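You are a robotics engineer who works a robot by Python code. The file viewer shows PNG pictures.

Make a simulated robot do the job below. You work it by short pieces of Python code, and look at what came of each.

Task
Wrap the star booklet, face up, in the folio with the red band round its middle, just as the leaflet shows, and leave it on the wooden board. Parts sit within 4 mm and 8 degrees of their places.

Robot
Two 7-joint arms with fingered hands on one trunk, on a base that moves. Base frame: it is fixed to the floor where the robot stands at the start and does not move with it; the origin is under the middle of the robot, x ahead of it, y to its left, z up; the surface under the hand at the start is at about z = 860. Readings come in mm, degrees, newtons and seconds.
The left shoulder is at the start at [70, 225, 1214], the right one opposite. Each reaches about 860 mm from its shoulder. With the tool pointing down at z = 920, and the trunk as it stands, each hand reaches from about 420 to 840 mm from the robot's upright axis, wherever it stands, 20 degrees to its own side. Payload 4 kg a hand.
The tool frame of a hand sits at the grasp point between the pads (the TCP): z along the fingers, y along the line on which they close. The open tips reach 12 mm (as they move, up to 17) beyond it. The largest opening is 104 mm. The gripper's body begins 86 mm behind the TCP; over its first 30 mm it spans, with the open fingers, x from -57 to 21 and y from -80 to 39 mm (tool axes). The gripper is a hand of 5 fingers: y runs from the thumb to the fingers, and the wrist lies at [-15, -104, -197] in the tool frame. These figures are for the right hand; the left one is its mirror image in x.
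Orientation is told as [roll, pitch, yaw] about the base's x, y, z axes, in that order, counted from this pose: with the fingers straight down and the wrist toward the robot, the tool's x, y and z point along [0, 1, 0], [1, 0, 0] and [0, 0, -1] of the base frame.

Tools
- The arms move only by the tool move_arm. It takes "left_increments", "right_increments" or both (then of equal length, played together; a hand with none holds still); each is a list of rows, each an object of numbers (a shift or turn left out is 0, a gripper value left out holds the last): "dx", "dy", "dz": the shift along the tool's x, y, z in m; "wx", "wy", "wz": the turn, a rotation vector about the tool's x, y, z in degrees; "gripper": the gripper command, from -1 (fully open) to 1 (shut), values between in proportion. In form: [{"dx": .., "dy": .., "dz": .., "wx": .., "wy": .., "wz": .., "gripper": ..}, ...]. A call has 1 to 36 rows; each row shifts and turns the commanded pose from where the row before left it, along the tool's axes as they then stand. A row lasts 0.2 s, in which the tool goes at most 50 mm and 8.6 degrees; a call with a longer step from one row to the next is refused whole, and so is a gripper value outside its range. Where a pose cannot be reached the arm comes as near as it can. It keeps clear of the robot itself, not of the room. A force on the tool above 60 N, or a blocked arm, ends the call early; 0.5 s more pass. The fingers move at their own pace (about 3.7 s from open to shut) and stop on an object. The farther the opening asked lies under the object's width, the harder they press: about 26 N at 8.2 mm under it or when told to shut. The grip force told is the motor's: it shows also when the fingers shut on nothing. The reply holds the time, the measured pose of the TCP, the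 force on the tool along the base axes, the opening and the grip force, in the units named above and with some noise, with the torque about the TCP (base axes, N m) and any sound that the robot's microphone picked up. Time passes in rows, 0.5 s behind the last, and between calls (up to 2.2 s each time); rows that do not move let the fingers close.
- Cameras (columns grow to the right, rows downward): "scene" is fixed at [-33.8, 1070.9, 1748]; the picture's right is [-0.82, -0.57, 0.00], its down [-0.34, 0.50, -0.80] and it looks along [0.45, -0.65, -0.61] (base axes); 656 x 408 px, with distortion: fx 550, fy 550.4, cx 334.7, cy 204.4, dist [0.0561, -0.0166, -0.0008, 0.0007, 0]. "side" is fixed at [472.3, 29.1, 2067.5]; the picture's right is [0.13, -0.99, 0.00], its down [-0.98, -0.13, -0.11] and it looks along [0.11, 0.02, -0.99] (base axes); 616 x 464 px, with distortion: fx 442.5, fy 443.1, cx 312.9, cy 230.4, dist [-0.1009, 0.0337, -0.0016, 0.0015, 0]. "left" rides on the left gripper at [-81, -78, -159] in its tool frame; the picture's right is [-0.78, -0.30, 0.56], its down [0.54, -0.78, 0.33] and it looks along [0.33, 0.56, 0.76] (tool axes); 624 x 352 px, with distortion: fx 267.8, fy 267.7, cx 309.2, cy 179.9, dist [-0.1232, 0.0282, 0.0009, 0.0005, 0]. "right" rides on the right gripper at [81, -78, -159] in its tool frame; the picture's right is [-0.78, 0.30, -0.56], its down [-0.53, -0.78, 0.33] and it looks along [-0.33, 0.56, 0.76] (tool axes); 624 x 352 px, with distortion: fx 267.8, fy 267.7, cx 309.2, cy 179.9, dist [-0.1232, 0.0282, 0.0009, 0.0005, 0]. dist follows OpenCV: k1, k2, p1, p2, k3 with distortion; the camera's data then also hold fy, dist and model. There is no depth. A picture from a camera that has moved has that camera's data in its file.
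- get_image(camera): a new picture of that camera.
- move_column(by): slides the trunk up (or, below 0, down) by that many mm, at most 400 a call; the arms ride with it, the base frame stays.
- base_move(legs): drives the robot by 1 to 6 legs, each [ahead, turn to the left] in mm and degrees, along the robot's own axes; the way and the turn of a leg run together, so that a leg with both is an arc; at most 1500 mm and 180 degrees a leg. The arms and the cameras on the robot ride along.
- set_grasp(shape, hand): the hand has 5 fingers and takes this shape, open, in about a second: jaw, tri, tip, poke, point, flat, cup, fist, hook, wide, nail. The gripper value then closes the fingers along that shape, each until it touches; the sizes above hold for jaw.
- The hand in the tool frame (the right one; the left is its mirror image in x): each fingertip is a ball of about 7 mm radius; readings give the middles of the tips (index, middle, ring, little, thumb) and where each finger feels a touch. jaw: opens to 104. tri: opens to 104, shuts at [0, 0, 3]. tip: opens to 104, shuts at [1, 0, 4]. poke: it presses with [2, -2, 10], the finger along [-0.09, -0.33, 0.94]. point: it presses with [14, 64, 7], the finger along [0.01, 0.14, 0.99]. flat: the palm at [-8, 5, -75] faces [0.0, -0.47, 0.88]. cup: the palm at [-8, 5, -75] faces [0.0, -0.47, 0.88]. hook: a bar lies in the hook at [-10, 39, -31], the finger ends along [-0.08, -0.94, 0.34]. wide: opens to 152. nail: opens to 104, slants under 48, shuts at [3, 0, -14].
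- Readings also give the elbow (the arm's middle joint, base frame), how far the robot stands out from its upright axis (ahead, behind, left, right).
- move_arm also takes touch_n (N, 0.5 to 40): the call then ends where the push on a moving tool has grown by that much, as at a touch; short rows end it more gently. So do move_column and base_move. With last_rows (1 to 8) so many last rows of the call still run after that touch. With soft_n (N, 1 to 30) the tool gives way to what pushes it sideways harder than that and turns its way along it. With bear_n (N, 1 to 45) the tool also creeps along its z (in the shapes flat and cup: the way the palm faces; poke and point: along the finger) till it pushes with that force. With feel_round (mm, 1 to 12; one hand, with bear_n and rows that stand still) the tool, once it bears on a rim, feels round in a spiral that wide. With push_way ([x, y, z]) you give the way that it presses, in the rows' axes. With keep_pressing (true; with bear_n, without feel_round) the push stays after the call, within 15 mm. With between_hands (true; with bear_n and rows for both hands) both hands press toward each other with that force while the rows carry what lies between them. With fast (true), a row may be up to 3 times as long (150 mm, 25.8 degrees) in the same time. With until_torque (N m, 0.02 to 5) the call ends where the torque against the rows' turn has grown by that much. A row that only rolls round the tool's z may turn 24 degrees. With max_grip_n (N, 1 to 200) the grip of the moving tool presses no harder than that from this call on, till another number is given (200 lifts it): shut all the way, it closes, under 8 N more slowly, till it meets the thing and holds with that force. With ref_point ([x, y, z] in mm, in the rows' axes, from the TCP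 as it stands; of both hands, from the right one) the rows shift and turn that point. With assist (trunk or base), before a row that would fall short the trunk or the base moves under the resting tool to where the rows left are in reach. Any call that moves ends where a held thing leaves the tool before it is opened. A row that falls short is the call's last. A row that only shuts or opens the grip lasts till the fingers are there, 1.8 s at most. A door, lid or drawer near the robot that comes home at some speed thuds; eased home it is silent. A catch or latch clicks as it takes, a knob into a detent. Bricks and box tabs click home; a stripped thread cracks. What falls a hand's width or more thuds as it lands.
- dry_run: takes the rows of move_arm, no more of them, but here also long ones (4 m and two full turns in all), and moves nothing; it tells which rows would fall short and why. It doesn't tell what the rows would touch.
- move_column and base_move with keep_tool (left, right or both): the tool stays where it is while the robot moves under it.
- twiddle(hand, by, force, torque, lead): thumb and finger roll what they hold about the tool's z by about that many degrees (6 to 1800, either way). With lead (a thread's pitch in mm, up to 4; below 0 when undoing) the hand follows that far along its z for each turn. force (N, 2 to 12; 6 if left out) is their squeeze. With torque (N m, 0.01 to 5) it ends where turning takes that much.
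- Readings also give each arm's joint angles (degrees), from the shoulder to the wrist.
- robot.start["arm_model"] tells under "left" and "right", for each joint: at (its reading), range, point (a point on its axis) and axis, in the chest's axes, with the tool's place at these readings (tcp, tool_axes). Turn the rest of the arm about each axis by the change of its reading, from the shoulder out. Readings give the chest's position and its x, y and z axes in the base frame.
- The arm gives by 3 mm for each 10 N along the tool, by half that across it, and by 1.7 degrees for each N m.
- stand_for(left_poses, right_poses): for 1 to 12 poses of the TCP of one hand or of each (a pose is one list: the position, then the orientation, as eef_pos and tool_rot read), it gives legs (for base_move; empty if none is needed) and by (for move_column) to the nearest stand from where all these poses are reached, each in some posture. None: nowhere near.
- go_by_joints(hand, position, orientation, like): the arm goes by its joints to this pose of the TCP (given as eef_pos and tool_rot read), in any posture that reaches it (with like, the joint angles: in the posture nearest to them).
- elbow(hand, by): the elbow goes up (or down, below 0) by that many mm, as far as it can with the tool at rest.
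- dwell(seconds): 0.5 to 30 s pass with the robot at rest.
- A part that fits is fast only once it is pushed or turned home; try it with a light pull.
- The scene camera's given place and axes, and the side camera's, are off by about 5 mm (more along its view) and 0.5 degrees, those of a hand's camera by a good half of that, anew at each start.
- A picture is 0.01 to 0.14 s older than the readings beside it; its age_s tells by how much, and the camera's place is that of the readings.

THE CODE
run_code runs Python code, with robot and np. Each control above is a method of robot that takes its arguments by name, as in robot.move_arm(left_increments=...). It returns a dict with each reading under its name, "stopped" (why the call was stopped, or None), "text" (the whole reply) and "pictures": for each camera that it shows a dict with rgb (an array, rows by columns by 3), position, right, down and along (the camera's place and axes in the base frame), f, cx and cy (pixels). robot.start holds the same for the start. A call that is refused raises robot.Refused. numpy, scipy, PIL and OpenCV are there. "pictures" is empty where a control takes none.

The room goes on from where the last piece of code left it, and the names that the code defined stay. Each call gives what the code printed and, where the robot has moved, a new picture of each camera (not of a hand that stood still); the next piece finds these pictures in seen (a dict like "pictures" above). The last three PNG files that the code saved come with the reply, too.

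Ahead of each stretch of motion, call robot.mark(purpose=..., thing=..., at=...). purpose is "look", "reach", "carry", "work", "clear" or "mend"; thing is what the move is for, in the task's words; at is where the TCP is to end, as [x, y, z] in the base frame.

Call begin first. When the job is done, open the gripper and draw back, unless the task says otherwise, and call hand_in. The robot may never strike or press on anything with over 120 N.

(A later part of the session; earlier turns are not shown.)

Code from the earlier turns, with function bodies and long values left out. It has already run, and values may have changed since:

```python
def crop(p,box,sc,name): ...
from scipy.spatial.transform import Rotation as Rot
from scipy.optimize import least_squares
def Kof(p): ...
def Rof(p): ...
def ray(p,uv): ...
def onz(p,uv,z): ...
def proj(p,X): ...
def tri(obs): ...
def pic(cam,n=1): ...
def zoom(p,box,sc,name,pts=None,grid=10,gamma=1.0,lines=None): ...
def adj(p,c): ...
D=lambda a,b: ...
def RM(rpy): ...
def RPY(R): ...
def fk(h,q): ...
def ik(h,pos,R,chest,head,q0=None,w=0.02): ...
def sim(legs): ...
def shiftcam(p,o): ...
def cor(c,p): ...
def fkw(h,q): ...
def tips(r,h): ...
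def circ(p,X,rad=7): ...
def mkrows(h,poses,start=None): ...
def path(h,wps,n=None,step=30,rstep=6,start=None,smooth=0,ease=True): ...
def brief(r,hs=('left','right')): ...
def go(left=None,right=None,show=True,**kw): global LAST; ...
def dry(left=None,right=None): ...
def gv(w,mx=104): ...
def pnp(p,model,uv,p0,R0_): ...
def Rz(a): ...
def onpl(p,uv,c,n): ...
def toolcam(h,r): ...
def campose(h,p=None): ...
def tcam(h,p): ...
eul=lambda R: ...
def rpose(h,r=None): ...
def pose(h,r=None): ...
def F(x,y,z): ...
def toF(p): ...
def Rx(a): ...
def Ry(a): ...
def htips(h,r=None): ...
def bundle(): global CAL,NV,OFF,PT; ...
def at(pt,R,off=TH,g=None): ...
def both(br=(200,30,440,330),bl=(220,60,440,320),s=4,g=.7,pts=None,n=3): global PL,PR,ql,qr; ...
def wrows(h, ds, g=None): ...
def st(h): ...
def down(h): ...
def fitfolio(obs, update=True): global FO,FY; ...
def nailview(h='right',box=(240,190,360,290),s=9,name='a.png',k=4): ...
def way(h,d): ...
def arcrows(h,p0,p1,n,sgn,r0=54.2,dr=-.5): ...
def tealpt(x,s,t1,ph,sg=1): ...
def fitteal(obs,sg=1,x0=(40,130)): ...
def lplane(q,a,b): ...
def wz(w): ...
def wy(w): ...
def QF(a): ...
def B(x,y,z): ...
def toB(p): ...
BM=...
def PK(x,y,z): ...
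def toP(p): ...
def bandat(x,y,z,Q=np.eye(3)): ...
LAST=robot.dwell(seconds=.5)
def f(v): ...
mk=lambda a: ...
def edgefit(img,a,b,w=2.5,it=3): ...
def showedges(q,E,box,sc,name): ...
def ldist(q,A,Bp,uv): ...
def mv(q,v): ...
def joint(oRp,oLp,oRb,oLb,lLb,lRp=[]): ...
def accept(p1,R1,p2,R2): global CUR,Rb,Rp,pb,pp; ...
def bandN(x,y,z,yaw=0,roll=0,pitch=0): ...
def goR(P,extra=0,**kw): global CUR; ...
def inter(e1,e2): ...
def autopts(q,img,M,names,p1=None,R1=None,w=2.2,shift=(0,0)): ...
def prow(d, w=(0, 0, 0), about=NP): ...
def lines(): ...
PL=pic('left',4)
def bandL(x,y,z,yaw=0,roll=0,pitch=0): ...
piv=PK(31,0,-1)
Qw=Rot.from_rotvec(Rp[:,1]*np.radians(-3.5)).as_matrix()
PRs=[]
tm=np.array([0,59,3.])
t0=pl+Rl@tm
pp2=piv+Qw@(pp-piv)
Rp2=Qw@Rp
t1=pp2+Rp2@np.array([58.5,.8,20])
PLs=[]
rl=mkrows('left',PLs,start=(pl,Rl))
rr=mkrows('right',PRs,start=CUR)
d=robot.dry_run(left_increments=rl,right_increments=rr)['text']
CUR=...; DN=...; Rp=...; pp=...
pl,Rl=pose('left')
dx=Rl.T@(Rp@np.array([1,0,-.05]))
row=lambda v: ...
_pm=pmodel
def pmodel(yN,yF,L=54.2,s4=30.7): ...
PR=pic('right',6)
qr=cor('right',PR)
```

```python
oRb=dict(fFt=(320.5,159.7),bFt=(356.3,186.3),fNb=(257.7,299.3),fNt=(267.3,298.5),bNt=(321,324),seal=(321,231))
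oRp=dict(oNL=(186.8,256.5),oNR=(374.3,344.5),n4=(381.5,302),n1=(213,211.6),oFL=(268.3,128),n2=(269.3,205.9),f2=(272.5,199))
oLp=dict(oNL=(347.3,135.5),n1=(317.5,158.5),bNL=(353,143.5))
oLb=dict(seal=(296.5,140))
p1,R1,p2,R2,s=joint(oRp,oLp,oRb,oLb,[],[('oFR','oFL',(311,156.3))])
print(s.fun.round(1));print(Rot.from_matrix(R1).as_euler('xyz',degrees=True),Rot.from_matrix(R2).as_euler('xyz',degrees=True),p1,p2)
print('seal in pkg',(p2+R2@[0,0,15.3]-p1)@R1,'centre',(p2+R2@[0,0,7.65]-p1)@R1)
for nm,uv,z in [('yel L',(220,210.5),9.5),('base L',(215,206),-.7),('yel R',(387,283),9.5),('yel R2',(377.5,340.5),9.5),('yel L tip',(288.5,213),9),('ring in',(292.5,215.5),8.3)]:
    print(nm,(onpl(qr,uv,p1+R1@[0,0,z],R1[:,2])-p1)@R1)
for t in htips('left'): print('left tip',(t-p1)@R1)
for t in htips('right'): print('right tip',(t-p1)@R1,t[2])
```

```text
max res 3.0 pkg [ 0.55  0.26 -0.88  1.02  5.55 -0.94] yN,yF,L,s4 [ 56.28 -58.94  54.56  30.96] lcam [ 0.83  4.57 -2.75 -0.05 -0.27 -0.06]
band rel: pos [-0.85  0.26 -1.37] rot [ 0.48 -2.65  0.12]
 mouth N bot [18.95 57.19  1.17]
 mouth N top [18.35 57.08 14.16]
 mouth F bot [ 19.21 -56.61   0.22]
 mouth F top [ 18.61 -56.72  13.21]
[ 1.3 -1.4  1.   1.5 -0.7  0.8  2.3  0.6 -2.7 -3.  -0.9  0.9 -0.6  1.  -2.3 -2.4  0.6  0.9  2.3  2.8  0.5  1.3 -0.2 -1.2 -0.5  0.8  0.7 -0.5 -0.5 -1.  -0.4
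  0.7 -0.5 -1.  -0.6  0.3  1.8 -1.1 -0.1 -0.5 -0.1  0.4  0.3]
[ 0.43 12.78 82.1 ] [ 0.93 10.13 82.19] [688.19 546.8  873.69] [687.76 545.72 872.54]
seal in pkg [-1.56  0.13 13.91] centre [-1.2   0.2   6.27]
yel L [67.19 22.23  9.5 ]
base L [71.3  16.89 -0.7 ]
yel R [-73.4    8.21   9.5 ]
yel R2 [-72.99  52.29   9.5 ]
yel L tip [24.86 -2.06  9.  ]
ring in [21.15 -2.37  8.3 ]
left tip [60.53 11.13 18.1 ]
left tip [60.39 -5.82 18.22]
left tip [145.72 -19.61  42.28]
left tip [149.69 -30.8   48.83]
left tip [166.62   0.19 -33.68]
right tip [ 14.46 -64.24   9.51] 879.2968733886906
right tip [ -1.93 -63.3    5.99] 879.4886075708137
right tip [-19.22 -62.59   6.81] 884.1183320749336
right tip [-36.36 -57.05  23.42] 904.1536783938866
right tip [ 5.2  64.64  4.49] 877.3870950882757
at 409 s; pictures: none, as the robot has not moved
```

```python
accept(p1,R1,p2,R2)
robot.mark(purpose='work',thing='red band',at=[float(v) for v in CUR[0]])
r=go(left=[{'dx':0.}]*4,bear_n=8,push_way=DN,keep_pressing=True)
r=goR([prow([1.3,0,.5])],show=False)
r=go(right=[{'gripper':gv(128,152)}],show=False);print(r['right_grip_width'],r['right_fingertips'])
CUR=pose('right');Rr=CUR[1];ti=np.array(r['right_fingertips'][0])
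i0=toP(CUR[0]+Rr@ti);print(i0)
iat=lambda x,y,z:(PK(x,y,z)-Rr@ti,Rr)
P=path('right',[iat(i0[0]-25,i0[1],27),iat(-80,-8,24),iat(-87,2,16),iat(-86,2,8)],step=16,smooth=.6,start=CUR)
robot.mark(purpose='reach',thing='folio',at=[float(v) for v in P[-1][0]])
r=goR(P,show=['left','right'])
both(br=(120,20,400,260),bl=(230,70,400,240),s=4.5,pts=[htips('right')[0]],n=4,g=.6)
```

```text
t 410.6 stopped None
   left_eef_pos: [702.4, 657.1, 840.8]
   left_tool_rot: [5.3, -40.0, -99.9]
   left_ft_force: [-0.1, 2.4, 6.7]
   left_mean force: [0.36, 1.62, 6.02]
   left_still pressing with: 8
   left_grip_width: 100.8
   left_grip_force: 0.1
   left_fingertips: [[-8.6, 57.7, 2.1], [8.6, 58.9, 4.4], [24.9, -6.7, -54.6], [36.6, -7.6, -61.4], [-0.6, -59.1, 2.0]]
   left_touch: [[-9.4, 55.8, 7.6], [6.5, 59.7, 10.4], -, -, -]
   left_joint angles: [33.3, 31.5, -10.5, 46.7, 108.0, -98.4, -105.2]
   left joints allow a turn about the tool's z of: [70.0, -260.0]
129.0 [[5.8, 70.4, -4.7], [-10.8, 70.7, -3.0], [-27.8, 72.5, -7.2], [-42.6, 65.0, -25.2], [-0.5, -71.4, -5.8]]
[ 16.1  -72.47  16.28]
t 416.4 stopped None
   left_eef_pos: [702.3, 657.3, 837.9]
   left_tool_rot: [5.4, -40.2, -100.0]
   left_ft_force: [0.7, 1.5, 8.1]
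   left_still pressing with: 8
   left_grip_width: 104.0
   left_grip_force: 0.0
   left_fingertips: [[-7.8, 57.9, 2.9], [8.6, 64.9, 3.3], [24.9, -6.7, -54.6], [36.6, -7.6, -61.4], [-0.6, -59.1, 2.0]]
   left_touch: [-, [5.1, 66.5, 9.3], -, -, -]
   left_joint angles: [33.4, 31.3, -10.5, 45.9, 107.9, -98.5, -106.0]
   right_eef_pos: [602.3, 467.3, 896.1]
   right_tool_rot: [-7.4, -2.0, -5.6]
   right_ft_force: [0.1, 0.4, 0.8]
   right_grip_width: 128.8
   right_grip_force: 0.1
   right_fingertips: [[6.4, 71.8, -5.2], [-11.3, 71.4, -3.9], [-27.8, 72.5, -7.2], [-42.6, 65.0, -25.2], [-0.5, -71.4, -5.8]]
   right_touch: [[7.2, 71.5, 0.8], -, -, -, -]
   right_joint angles: [68.5, 5.7, -92.1, 103.1, 29.4, -99.2, 88.3]
   right joints allow a turn about the tool's z of: [90.0, -200.0]
at 416 s; pictures: scene, right, left, side, a.png, b.png
```

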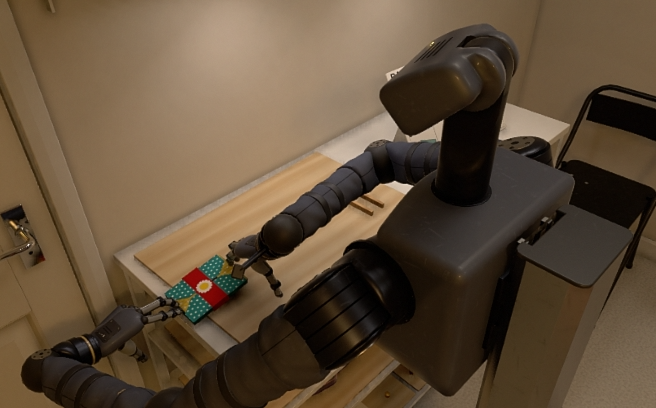

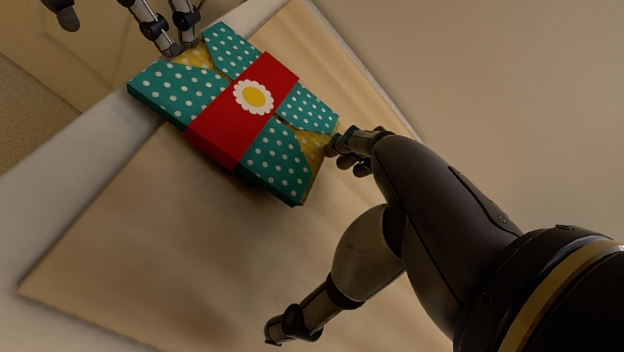

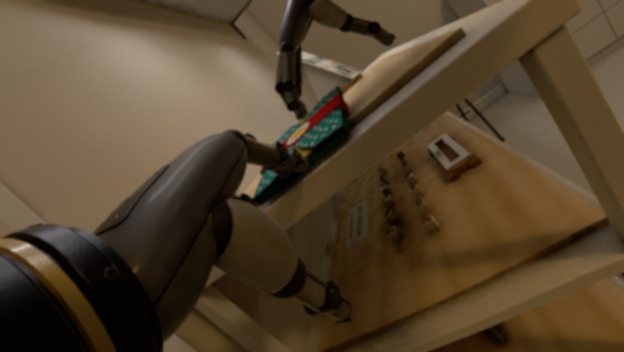

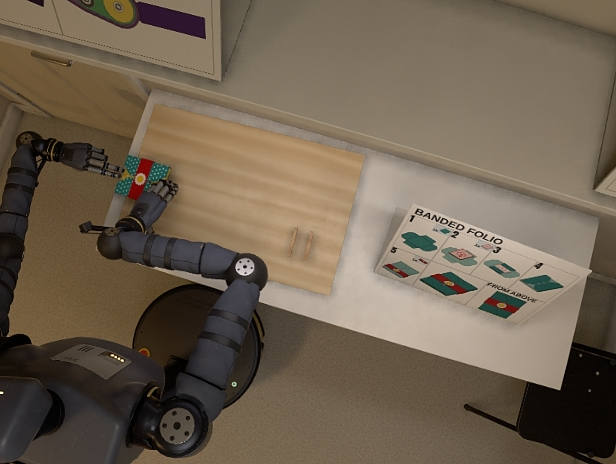

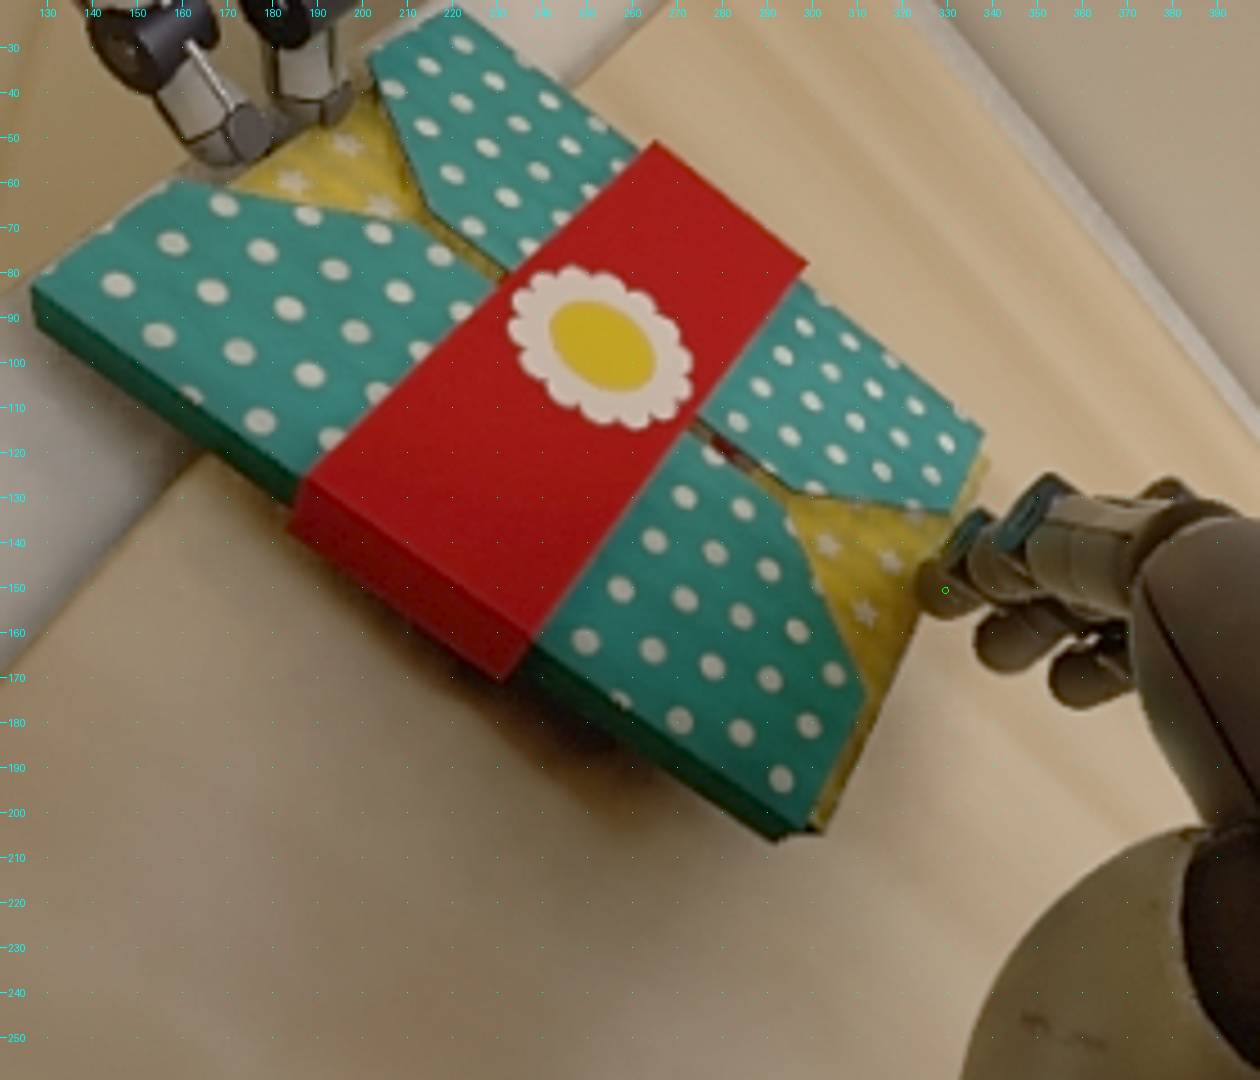

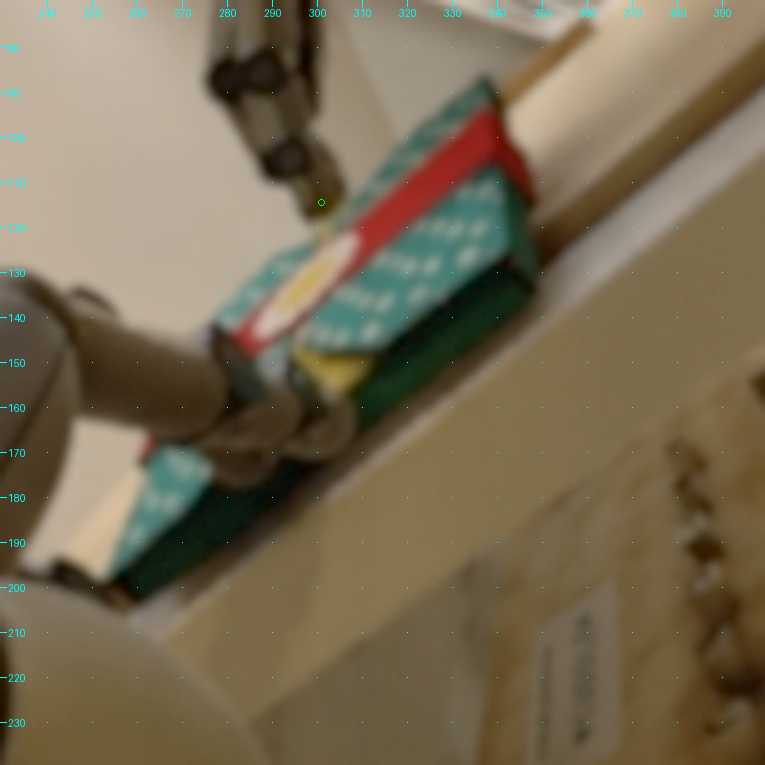

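```python
BM.update({'bFb':(-20,-58.05,0)})
def fitR(oP,oB,q=None,p0=None,R0_=None):
    q=q or qr;p0=pp if p0 is None else p0;Ra=Rp if R0_ is None else R0_
    def un(v):
        p1=p0+v[:3];R1=Ra@Rot.from_rotvec(v[3:6]/57.3).as_matrix()
        return p1,R1,p1+R1@v[6:9],R1@Rot.from_rotvec(v[9:12]/57.3).as_matrix(),pmodel(*v[12:16])
    def f(v):
        p1,R1,p2,R2,M=un(v);o=[]
        for k,uv in oP.items(): o+=list((proj(q,p1+R1@np.array(M[k],float))[0]-uv)/.4)
        for k,uv in oB.items(): o+=list((proj(q,p2+R2@np.array(BM[k],float))[0]-uv)/.4)
        return np.r_[o,v[7]/.7,(v[8]+2.6)/.6,v[9]/.5,v[10]/1.2,v[11]/.8,(v[12]-56.7)/1,(v[13]+56.7)/1,(v[14]-54.2)/.6,(v[15]-30.7)/.6]
    s=least_squares(f,np.r_[np.zeros(12),56.7,-56.7,54.2,30.7]);p1,R1,p2,R2,M=un(s.x)
    print('max res',np.abs(s.fun).max().round(1),'pkg',p1,Rot.from_matrix(R1).as_euler('xyz',degrees=True),'moved',s.x[:3]@Ra,'\n band',s.x[6:12],'yN,yF,L,s4',s.x[12:])
    return p1,R1,p2,R2,s
oP=dict(oNL=(126.5,82.5),bNL=(127.5,92),n1=(157,59.5),n2=(212,69),f2=(215,65),f1=(201,32),oFR=(338.3,115.5),f4=(330.3,133),f3=(295.5,127.7),n3=(293,132),n4=(311.7,173.3),oNR=(297.7,202.5),bNR=(291.7,206.5))
oB=dict(fFt=(265,50.7),bFt=(298.7,77.7),fNt=(186.5,125),fNb=(183,136.7),bNt=(237.7,161.3),bNb=(230.7,171.3),seal=(253.3,96.2))
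p1,R1,p2,R2,s=fitR(oP,oB)
for nm,uv,z in [('yel L',(170,61.3),9.5),('yel R',(339.7,122),9.5),('yel R2',(302.3,203),9.5),('R tip',(287,124.5),9),('ring in',(278,118),8.3)]:
    print(nm,(onpl(qr,uv,p1+R1@[0,0,z],R1[:,2])-p1)@R1)
for t in htips('left')[:2]: print('left tip',(t-p1)@R1,t)
for t in htips('right'): print('right tip',(t-p1)@R1,t[2])
for t in [(753,569,869),(585,588.5,869)]: print('board edge',(np.array(t)-p1)@R1)
zoom(qr,(115,0,255,110),8,'a.png',gamma=.7,pts=list(htips('left')[:2]))
```

```text
max res 5.1 pkg [682.04 537.16 877.86] [-0.79  9.62 80.15] moved [-11.06   4.78   1.74] 
 band [ 2.24  0.27 -2.44  0.33  0.15 -0.3 ] yN,yF,L,s4 [ 56.09 -57.46  54.06  30.47]
yel L [64.33 19.57  9.5 ]
yel R [-74.65 -49.34   9.5 ]
yel R2 [-73.17  53.48   9.5 ]
R tip [-32.74  -2.09   9.  ]
ring in [-23.64  -2.38   8.3 ]
left tip [74.49  8.49  8.22] [686.36 612.33 873.41]
left tip [69.   -7.93 12.51] [701.68 604.94 878.78]
right tip [-75.37  -4.79  13.07] 903.4011292305918
right tip [-92.99  -5.59  11.05] 904.3670827072298
right tip [-109.51   -7.68   13.72] 909.7898969806289
right tip [-125.5    -0.64   30.87] 929.2710840871891
right tip [-91.5  137.6    8.82] 899.9857256426782
board edge [ 44.38 -64.44  -2.36]
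board edge [ 34.98 104.43  -1.63]
at 416 s; pictures: a.png
```

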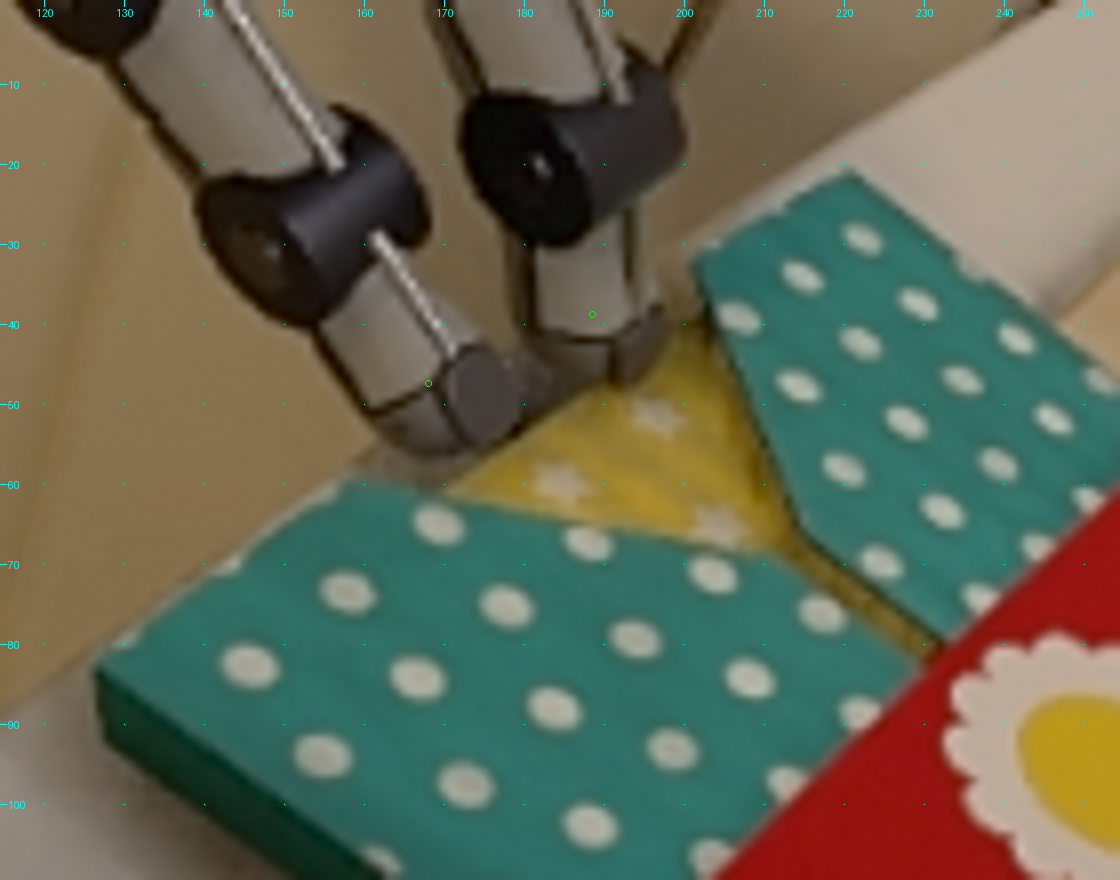

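```python
pp,Rp=p1,R1
pl,Rl=pose('left');e=np.r_[Rp[:2,0],0];e/=np.linalg.norm(e);up=np.array([0,0,1.])
PLs=[(pl+up*a+e*b,Rl) for a,b in [(2,.5),(4,1),(6,1.3),(7.5,1.5),(9,1.7),(10.5,2),(12,2.5),(13,4),(13,8),(12,13)]]
robot.mark(purpose='mend',thing='folio',at=[float(v) for v in PLs[-1][0]])
r=go(left=PLs,show=['left','right'])
both(br=(110,0,380,230),bl=(230,70,400,240),s=4.5,pts=[htips('right')[0]]+list(htips('left')[:2]),n=4,g=.6)
```

```text
t 418.8 stopped None
   left_eef_pos: [705.6, 668.2, 843.8]
   left_tool_rot: [5.4, -39.4, -99.9]
   left_ft_force: [0.1, -0.2, 0.5]
   left_grip_width: 104.1
   left_grip_force: 0.0
   left_fingertips: [[-7.8, 57.9, 2.9], [9.0, 58.4, 3.6], [24.9, -6.7, -54.6], [36.6, -7.6, -61.4], [-0.6, -59.1, 2.0]]
   left_joint angles: [33.9, 32.5, -10.1, 46.3, 107.6, -99.5, -105.2]
   right_eef_pos: [603.3, 465.3, 895.0]
   right_tool_rot: [-7.5, -1.8, -5.7]
   right_ft_force: [0.1, 0.3, 0.6]
   right_grip_width: 129.3
   right_grip_force: 0.1
   right_fingertips: [[6.4, 70.3, -5.6], [-11.3, 71.4, -3.9], [-27.8, 72.5, -7.2], [-42.9, 67.8, -28.1], [-0.5, -71.4, -5.8]]
   right_joint angles: [68.5, 5.6, -92.1, 103.1, 29.5, -99.2, 88.2]
   left joints allow a turn about the tool's z of: [60.0, -260.0]
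at 419 s; pictures: scene, left, side, a.png, b.png
```

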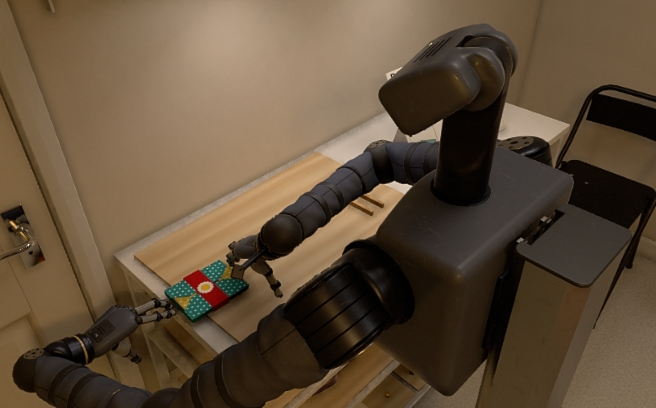

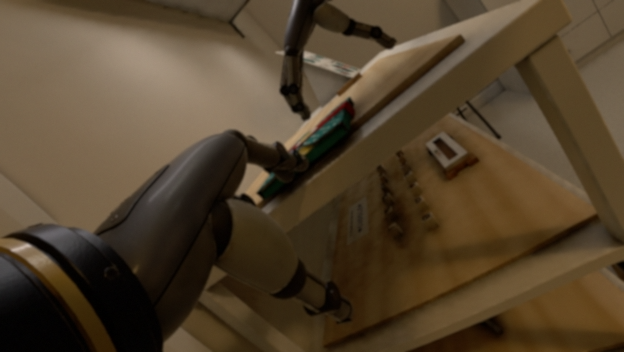

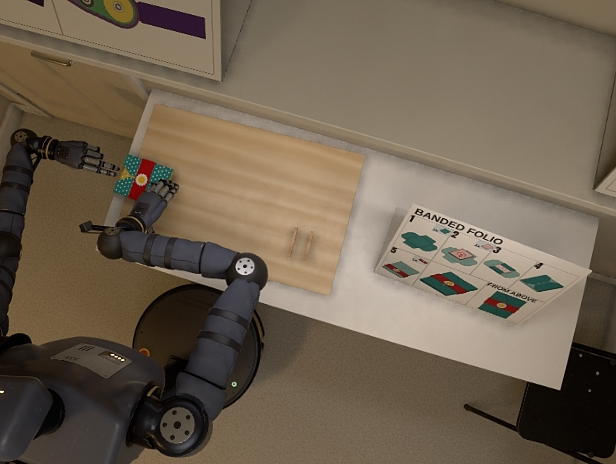

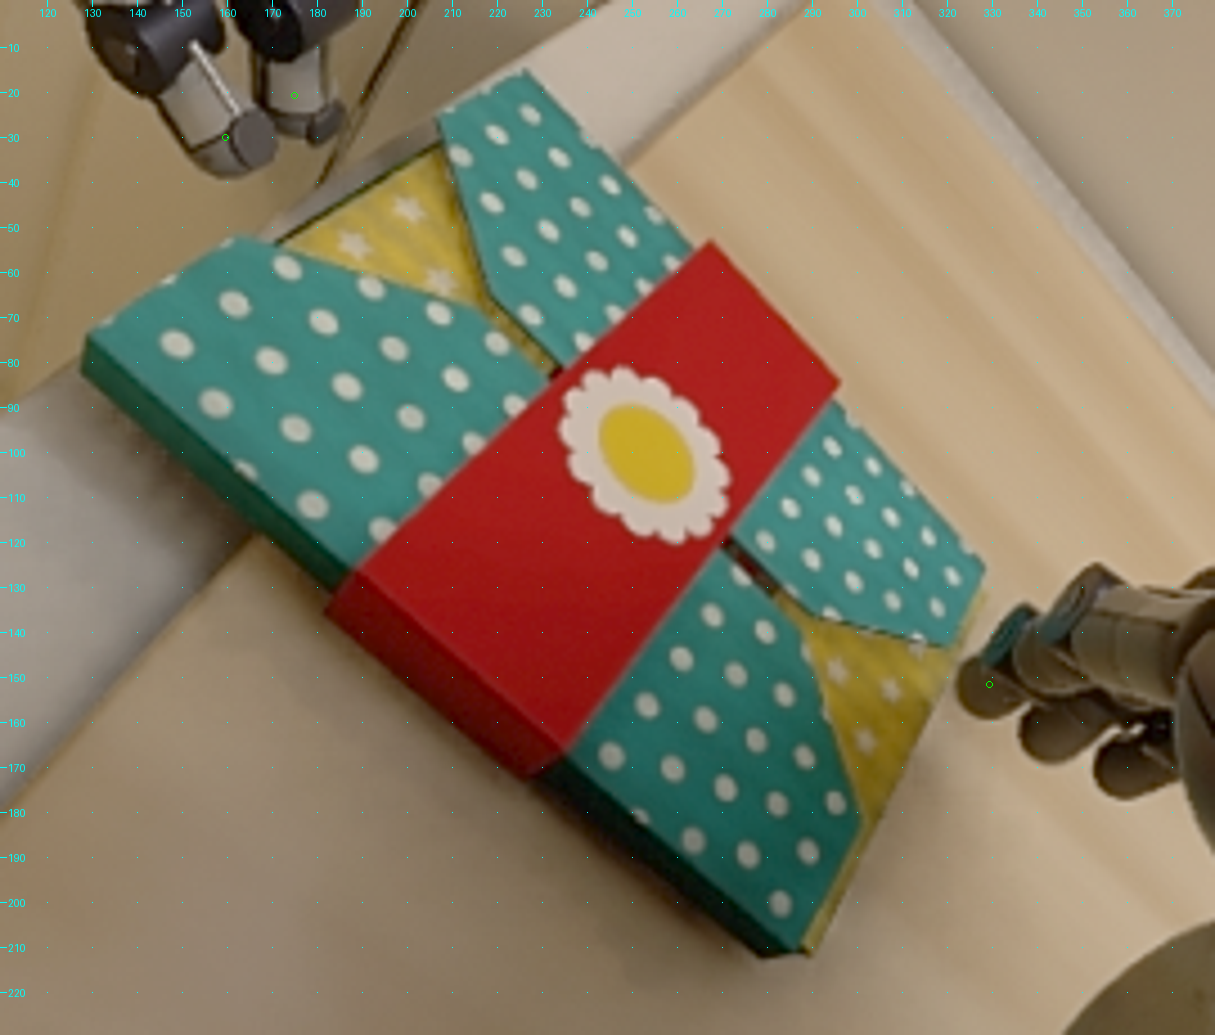

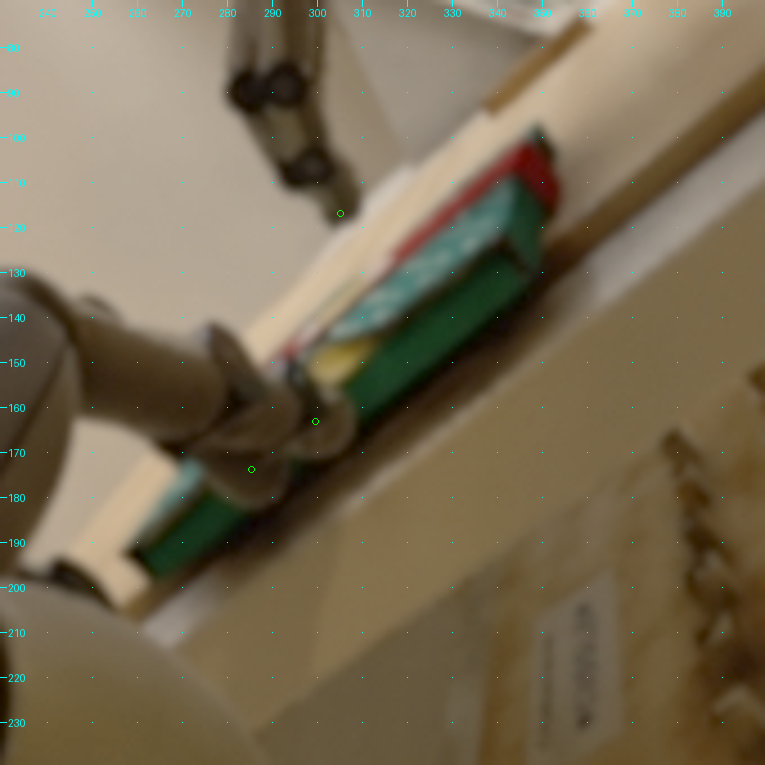

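```python
PR=pic('right',8);qr=cor('right',PR)
oP=dict(oNL=(128.5,73.5),bNL=(127.3,82),n1=(162,51.5),n2=(215.5,67.7),f2=(218.5,64),f1=(206.7,25.3),oFL=(226,14.7),oFR=(328.3,125.5),f4=(320,142.7),f3=(290,134.7),n3=(287.3,139),n4=(301,182),oNR=(286.5,210),bNR=(278.3,212.3))
oB=dict(fFt=(267.3,52.7),bFt=(296.2,84),fNt=(188,125),fNb=(181.5,135.2),bNt=(235.3,166.3),bNb=(226.3,172.7),seal=(253.3,100.2))
p1,R1,p2,R2,s=fitR(oP,oB,R0_=Rz(80));print(s.fun.round(1))
for nm,uv,z in [('yel L',(173,53.3),9.5),('yel L2',(205,33),9.5),('yel R',(328.5,131),9.5),('yel R2',(290,211),9.5),('R tip',(282,131.5),9),('L tip',(232,81),9)]:
    print(nm,(onpl(qr,uv,p1+R1@[0,0,z],R1[:,2])-p1)@R1)
for t in htips('left')[:2]: print('left tip',(t-p1)@R1,t)
for t in htips('right'): print('right tip',(t-p1)@R1,t[2])
zoom(qr,(120,5,250,140),8,'a.png',gamma=.6);zoom(qr,(220,75,340,220),8,'b.png',gamma=.5)
qs=cor('side',pic('side',5));zoom(qs,(95,135,185,215),12,'c.png',grid=10)
```

```text
max res 4.0 pkg [682.49 537.84 870.53] [ 0.4   0.   79.25] moved [ 0.74 -0.33 -7.34] 
 band [ 2.12 -0.29 -1.99 -0.12  0.58 -0.06] yN,yF,L,s4 [ 55.92 -58.28  54.34  30.62]
[ 2.1 -3.7 -0.4 -0.8  0.6  0.7 -4.   2.5 -1.6  3.9 -0.1  0.2  2.8 -2.9  3.1 -3.9  0.3 -0.7 -3.2  2.8 -2.6  1.8 -0.5 -0.6  2.1  0.3  1.9 -0.1 -1.1 -0.6  1.2
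  0.9  1.5  0.8 -0.4  0.2  0.1 -1.4 -1.3  0.2 -0.6  0.3 -0.4  1.  -0.2  0.5 -0.1 -0.8 -1.6  0.2 -0.1]
yel L [65.57 18.89  9.5 ]
yel L2 [ 65.82 -20.43   9.5 ]
yel R [-73.18 -50.57   9.5 ]
yel R2 [-73.09  54.07   9.5 ]
R tip [-33.07  -2.6    9.  ]
L tip [24.33 -3.45  9.  ]
left tip [84.38 10.87  8.57] [687.62 622.75 879.17]
left tip [84.74 -5.92  9.64] [704.18 619.97 880.12]
right tip [-72.17  -5.06  29.79] 900.2857980268703
right tip [-89.78  -7.7   30.43] 900.9103947635714
right tip [-105.57   -9.99   35.87] 906.336802381175
right tip [-118.29   -5.54   58.35] 928.8493222208631
right tip [-91.41 135.43  25.52] 896.9897377729992
at 419 s; pictures: a.png, b.png, c.png
```

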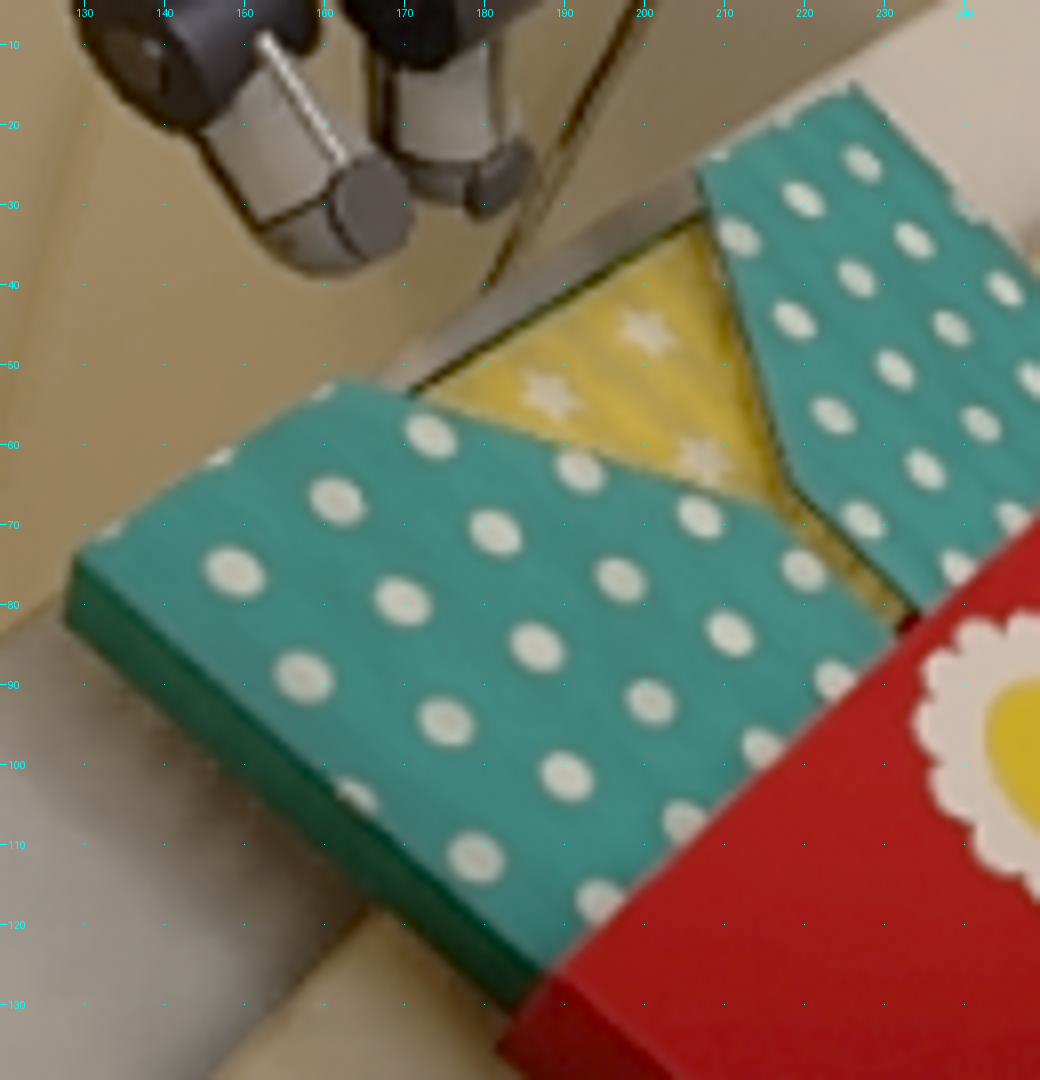

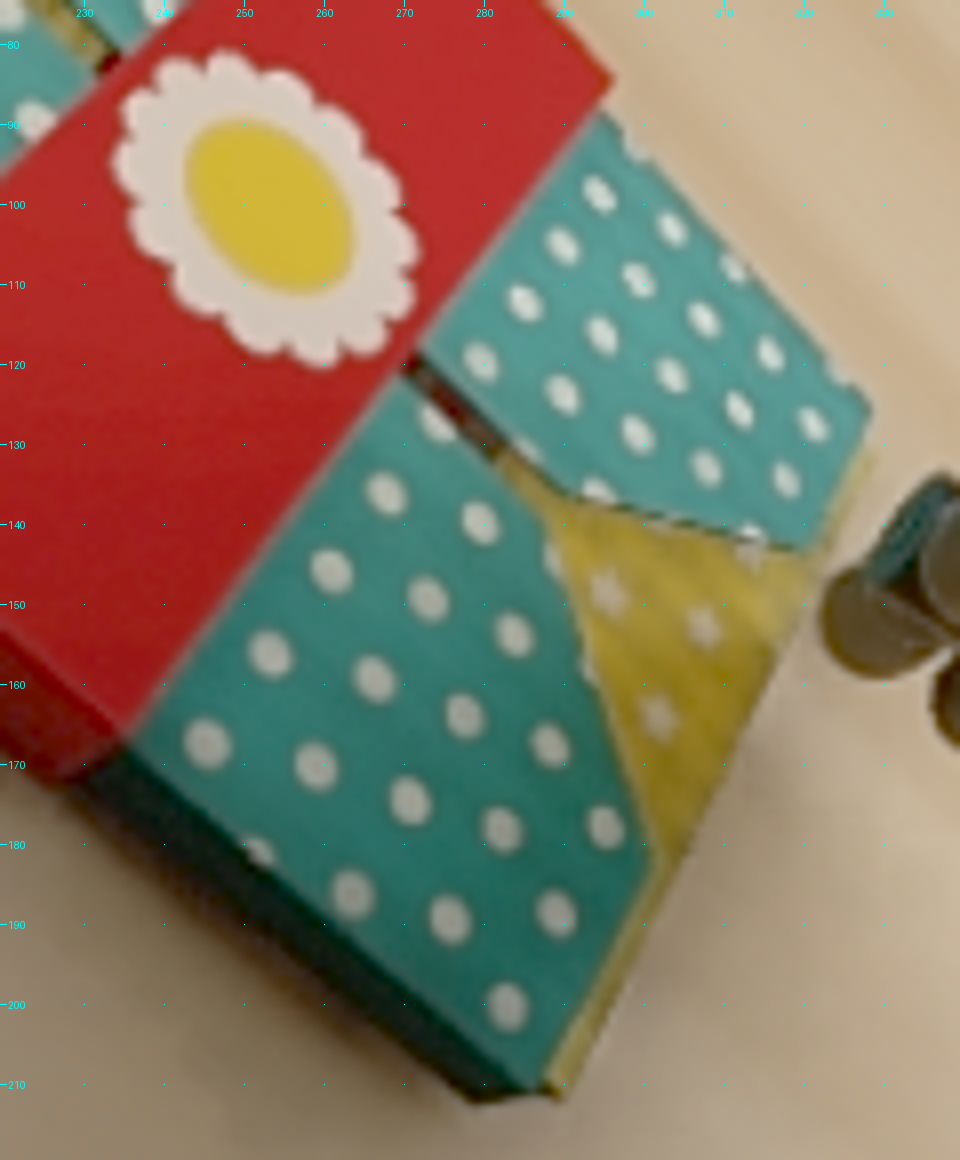

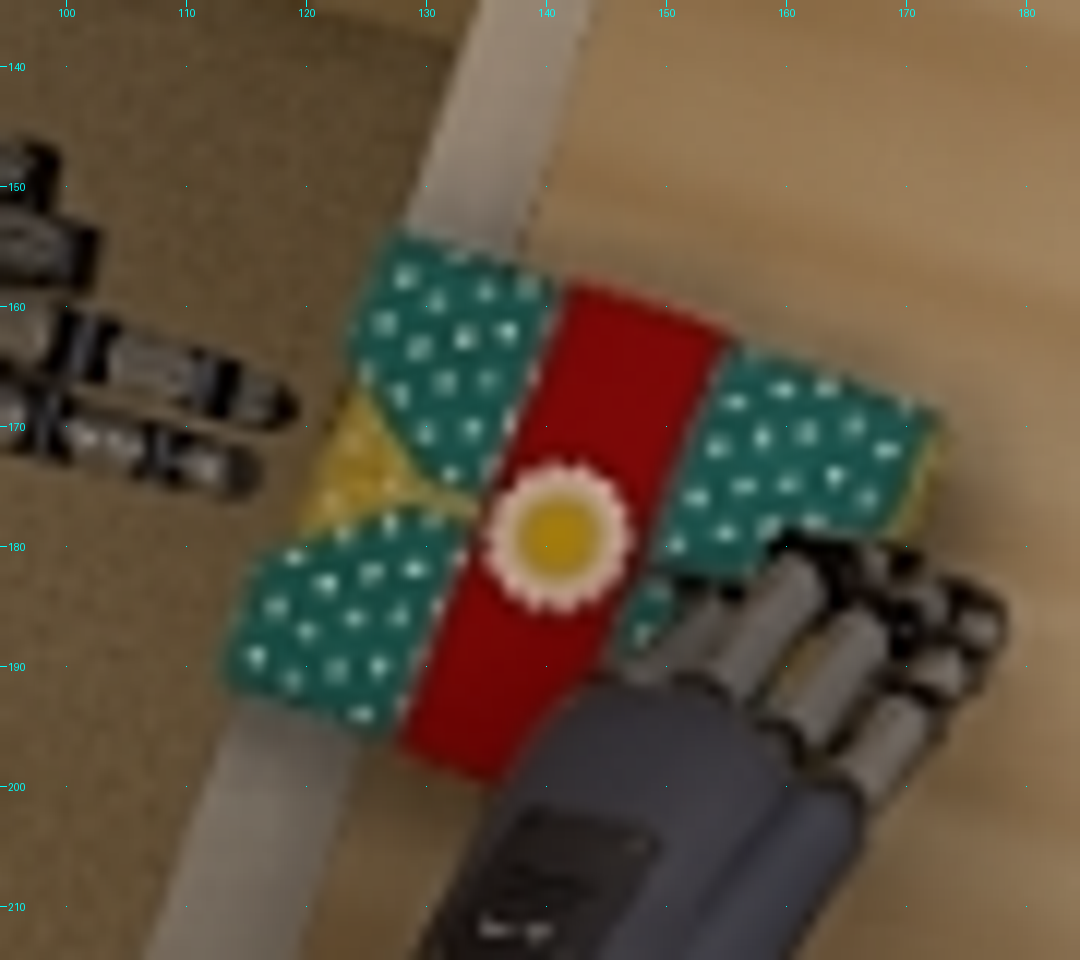

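```python
def pmodel(yN,yF,L=54.2,s4=30.7):
    M=_pm(yN,yF,L,s4);zt=11.6
    M.update(n2=(40,yN-L,zt),f2=(40,yF+L,zt),n3=(-40,yN-L,zt),f3=(-40,yF+L,zt),n4=(-70,yN-s4,11.25),n1=(70,yN-s4,11.25),f4=(-70,yF+s4,11.25),f1=(70,yF+s4,11.25));return M
p1,R1,p2,R2,s=fitR(oP,oB,R0_=Rz(80))
pp=p1;PY=Rot.from_matrix(R1).as_euler('xyz',degrees=True)[2];Rp=Rz(PY)
CUR=campose('right',PR);CL=campose('left',PL)
RG=RM([0,0,PY-90])
Rr=Rot.from_rotvec(Rp@np.radians([1.2,4,0])).as_matrix()@RG;ti=np.array([6,71.3,-5.])
iat=lambda x,y,z:(PK(x,y,z)-Rr@ti,Rr)
P=path('right',[iat(-85,-1,21),iat(-84,0,7.8)],n=7,smooth=.4,start=CUR)
print('tips',toP(P[-1][0]+np.array(LAST['right_fingertips'])@Rr.T))
Rl=Rot.from_rotvec(Rp@np.radians([2,0,0])).as_matrix()@CL[1];tm=np.array([.3,58.5,3.2])
lat=lambda x,y,z,R=None:(PK(x,y,z)-(Rl if R is None else R)@tm,Rl if R is None else R)
PLs=path('left',[lat(83,0,1.5),lat(79.3,0,.8)],n=7,smooth=.1,start=CL)
robot.mark(purpose='reach',thing='folio',at=[float(v) for v in P[-1][0]])
r=go(left=mkrows('left',PLs,start=CL),right=mkrows('right',P,start=CUR));CUR=P[-1][:2];CL=PLs[-1][:2]
both(br=(110,0,380,230),bl=(230,70,400,240),s=4.5,pts=[htips('right')[0]]+list(htips('left')[:2]),n=4,g=.6)
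```

```text
max res 2.8 pkg [682.75 537.8  869.86] [ 0.44 -0.02 79.24] moved [ 0.75 -0.58 -8.  ] 
 band [ 2.1  -0.32 -1.65 -0.24  0.61 -0.05] yN,yF,L,s4 [ 56.28 -57.48  54.14  30.46]
tips [[ -83.56    0.99    8.39]
 [-101.33   -0.09    7.91]
 [-117.57   -1.27   12.33]
 [-131.17    2.98   34.32]
 [ -90.32  142.65   12.04]]
t 421.3 stopped None
   left_eef_pos: [705.6, 663.8, 836.3]
   left_tool_rot: [2.5, -39.2, -98.2]
   left_ft_force: [0.5, 0.3, -1.3]
   left_grip_width: 104.1
   left_grip_force: 0.1
   left_fingertips: [[-7.8, 57.9, 2.9], [9.0, 58.4, 3.6], [24.9, -6.7, -54.6], [36.6, -7.6, -61.4], [-0.6, -59.1, 2.0]]
   left_joint angles: [35.2, 31.5, -11.2, 43.5, 106.6, -99.5, -104.9]
   right_eef_pos: [593.1, 462.3, 875.9]
   right_tool_rot: [-3.9, 0.8, -10.3]
   right_ft_force: [-0.1, -0.1, -0.2]
   right_grip_width: 129.3
   right_grip_force: 0.0
   right_fingertips: [[6.4, 70.3, -5.6], [-11.3, 71.4, -3.9], [-27.8, 72.5, -7.2], [-42.9, 67.8, -28.1], [-0.5, -71.4, -5.8]]
   right_joint angles: [65.0, 7.1, -90.9, 103.2, 29.1, -98.8, 92.2]
   left joints allow a turn about the tool's z of: [30.0, -270.0]
   right joints allow a turn about the tool's z of: [90.0, -240.0]
at 421 s; pictures: scene, right, left, side, a.png, b.png
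```

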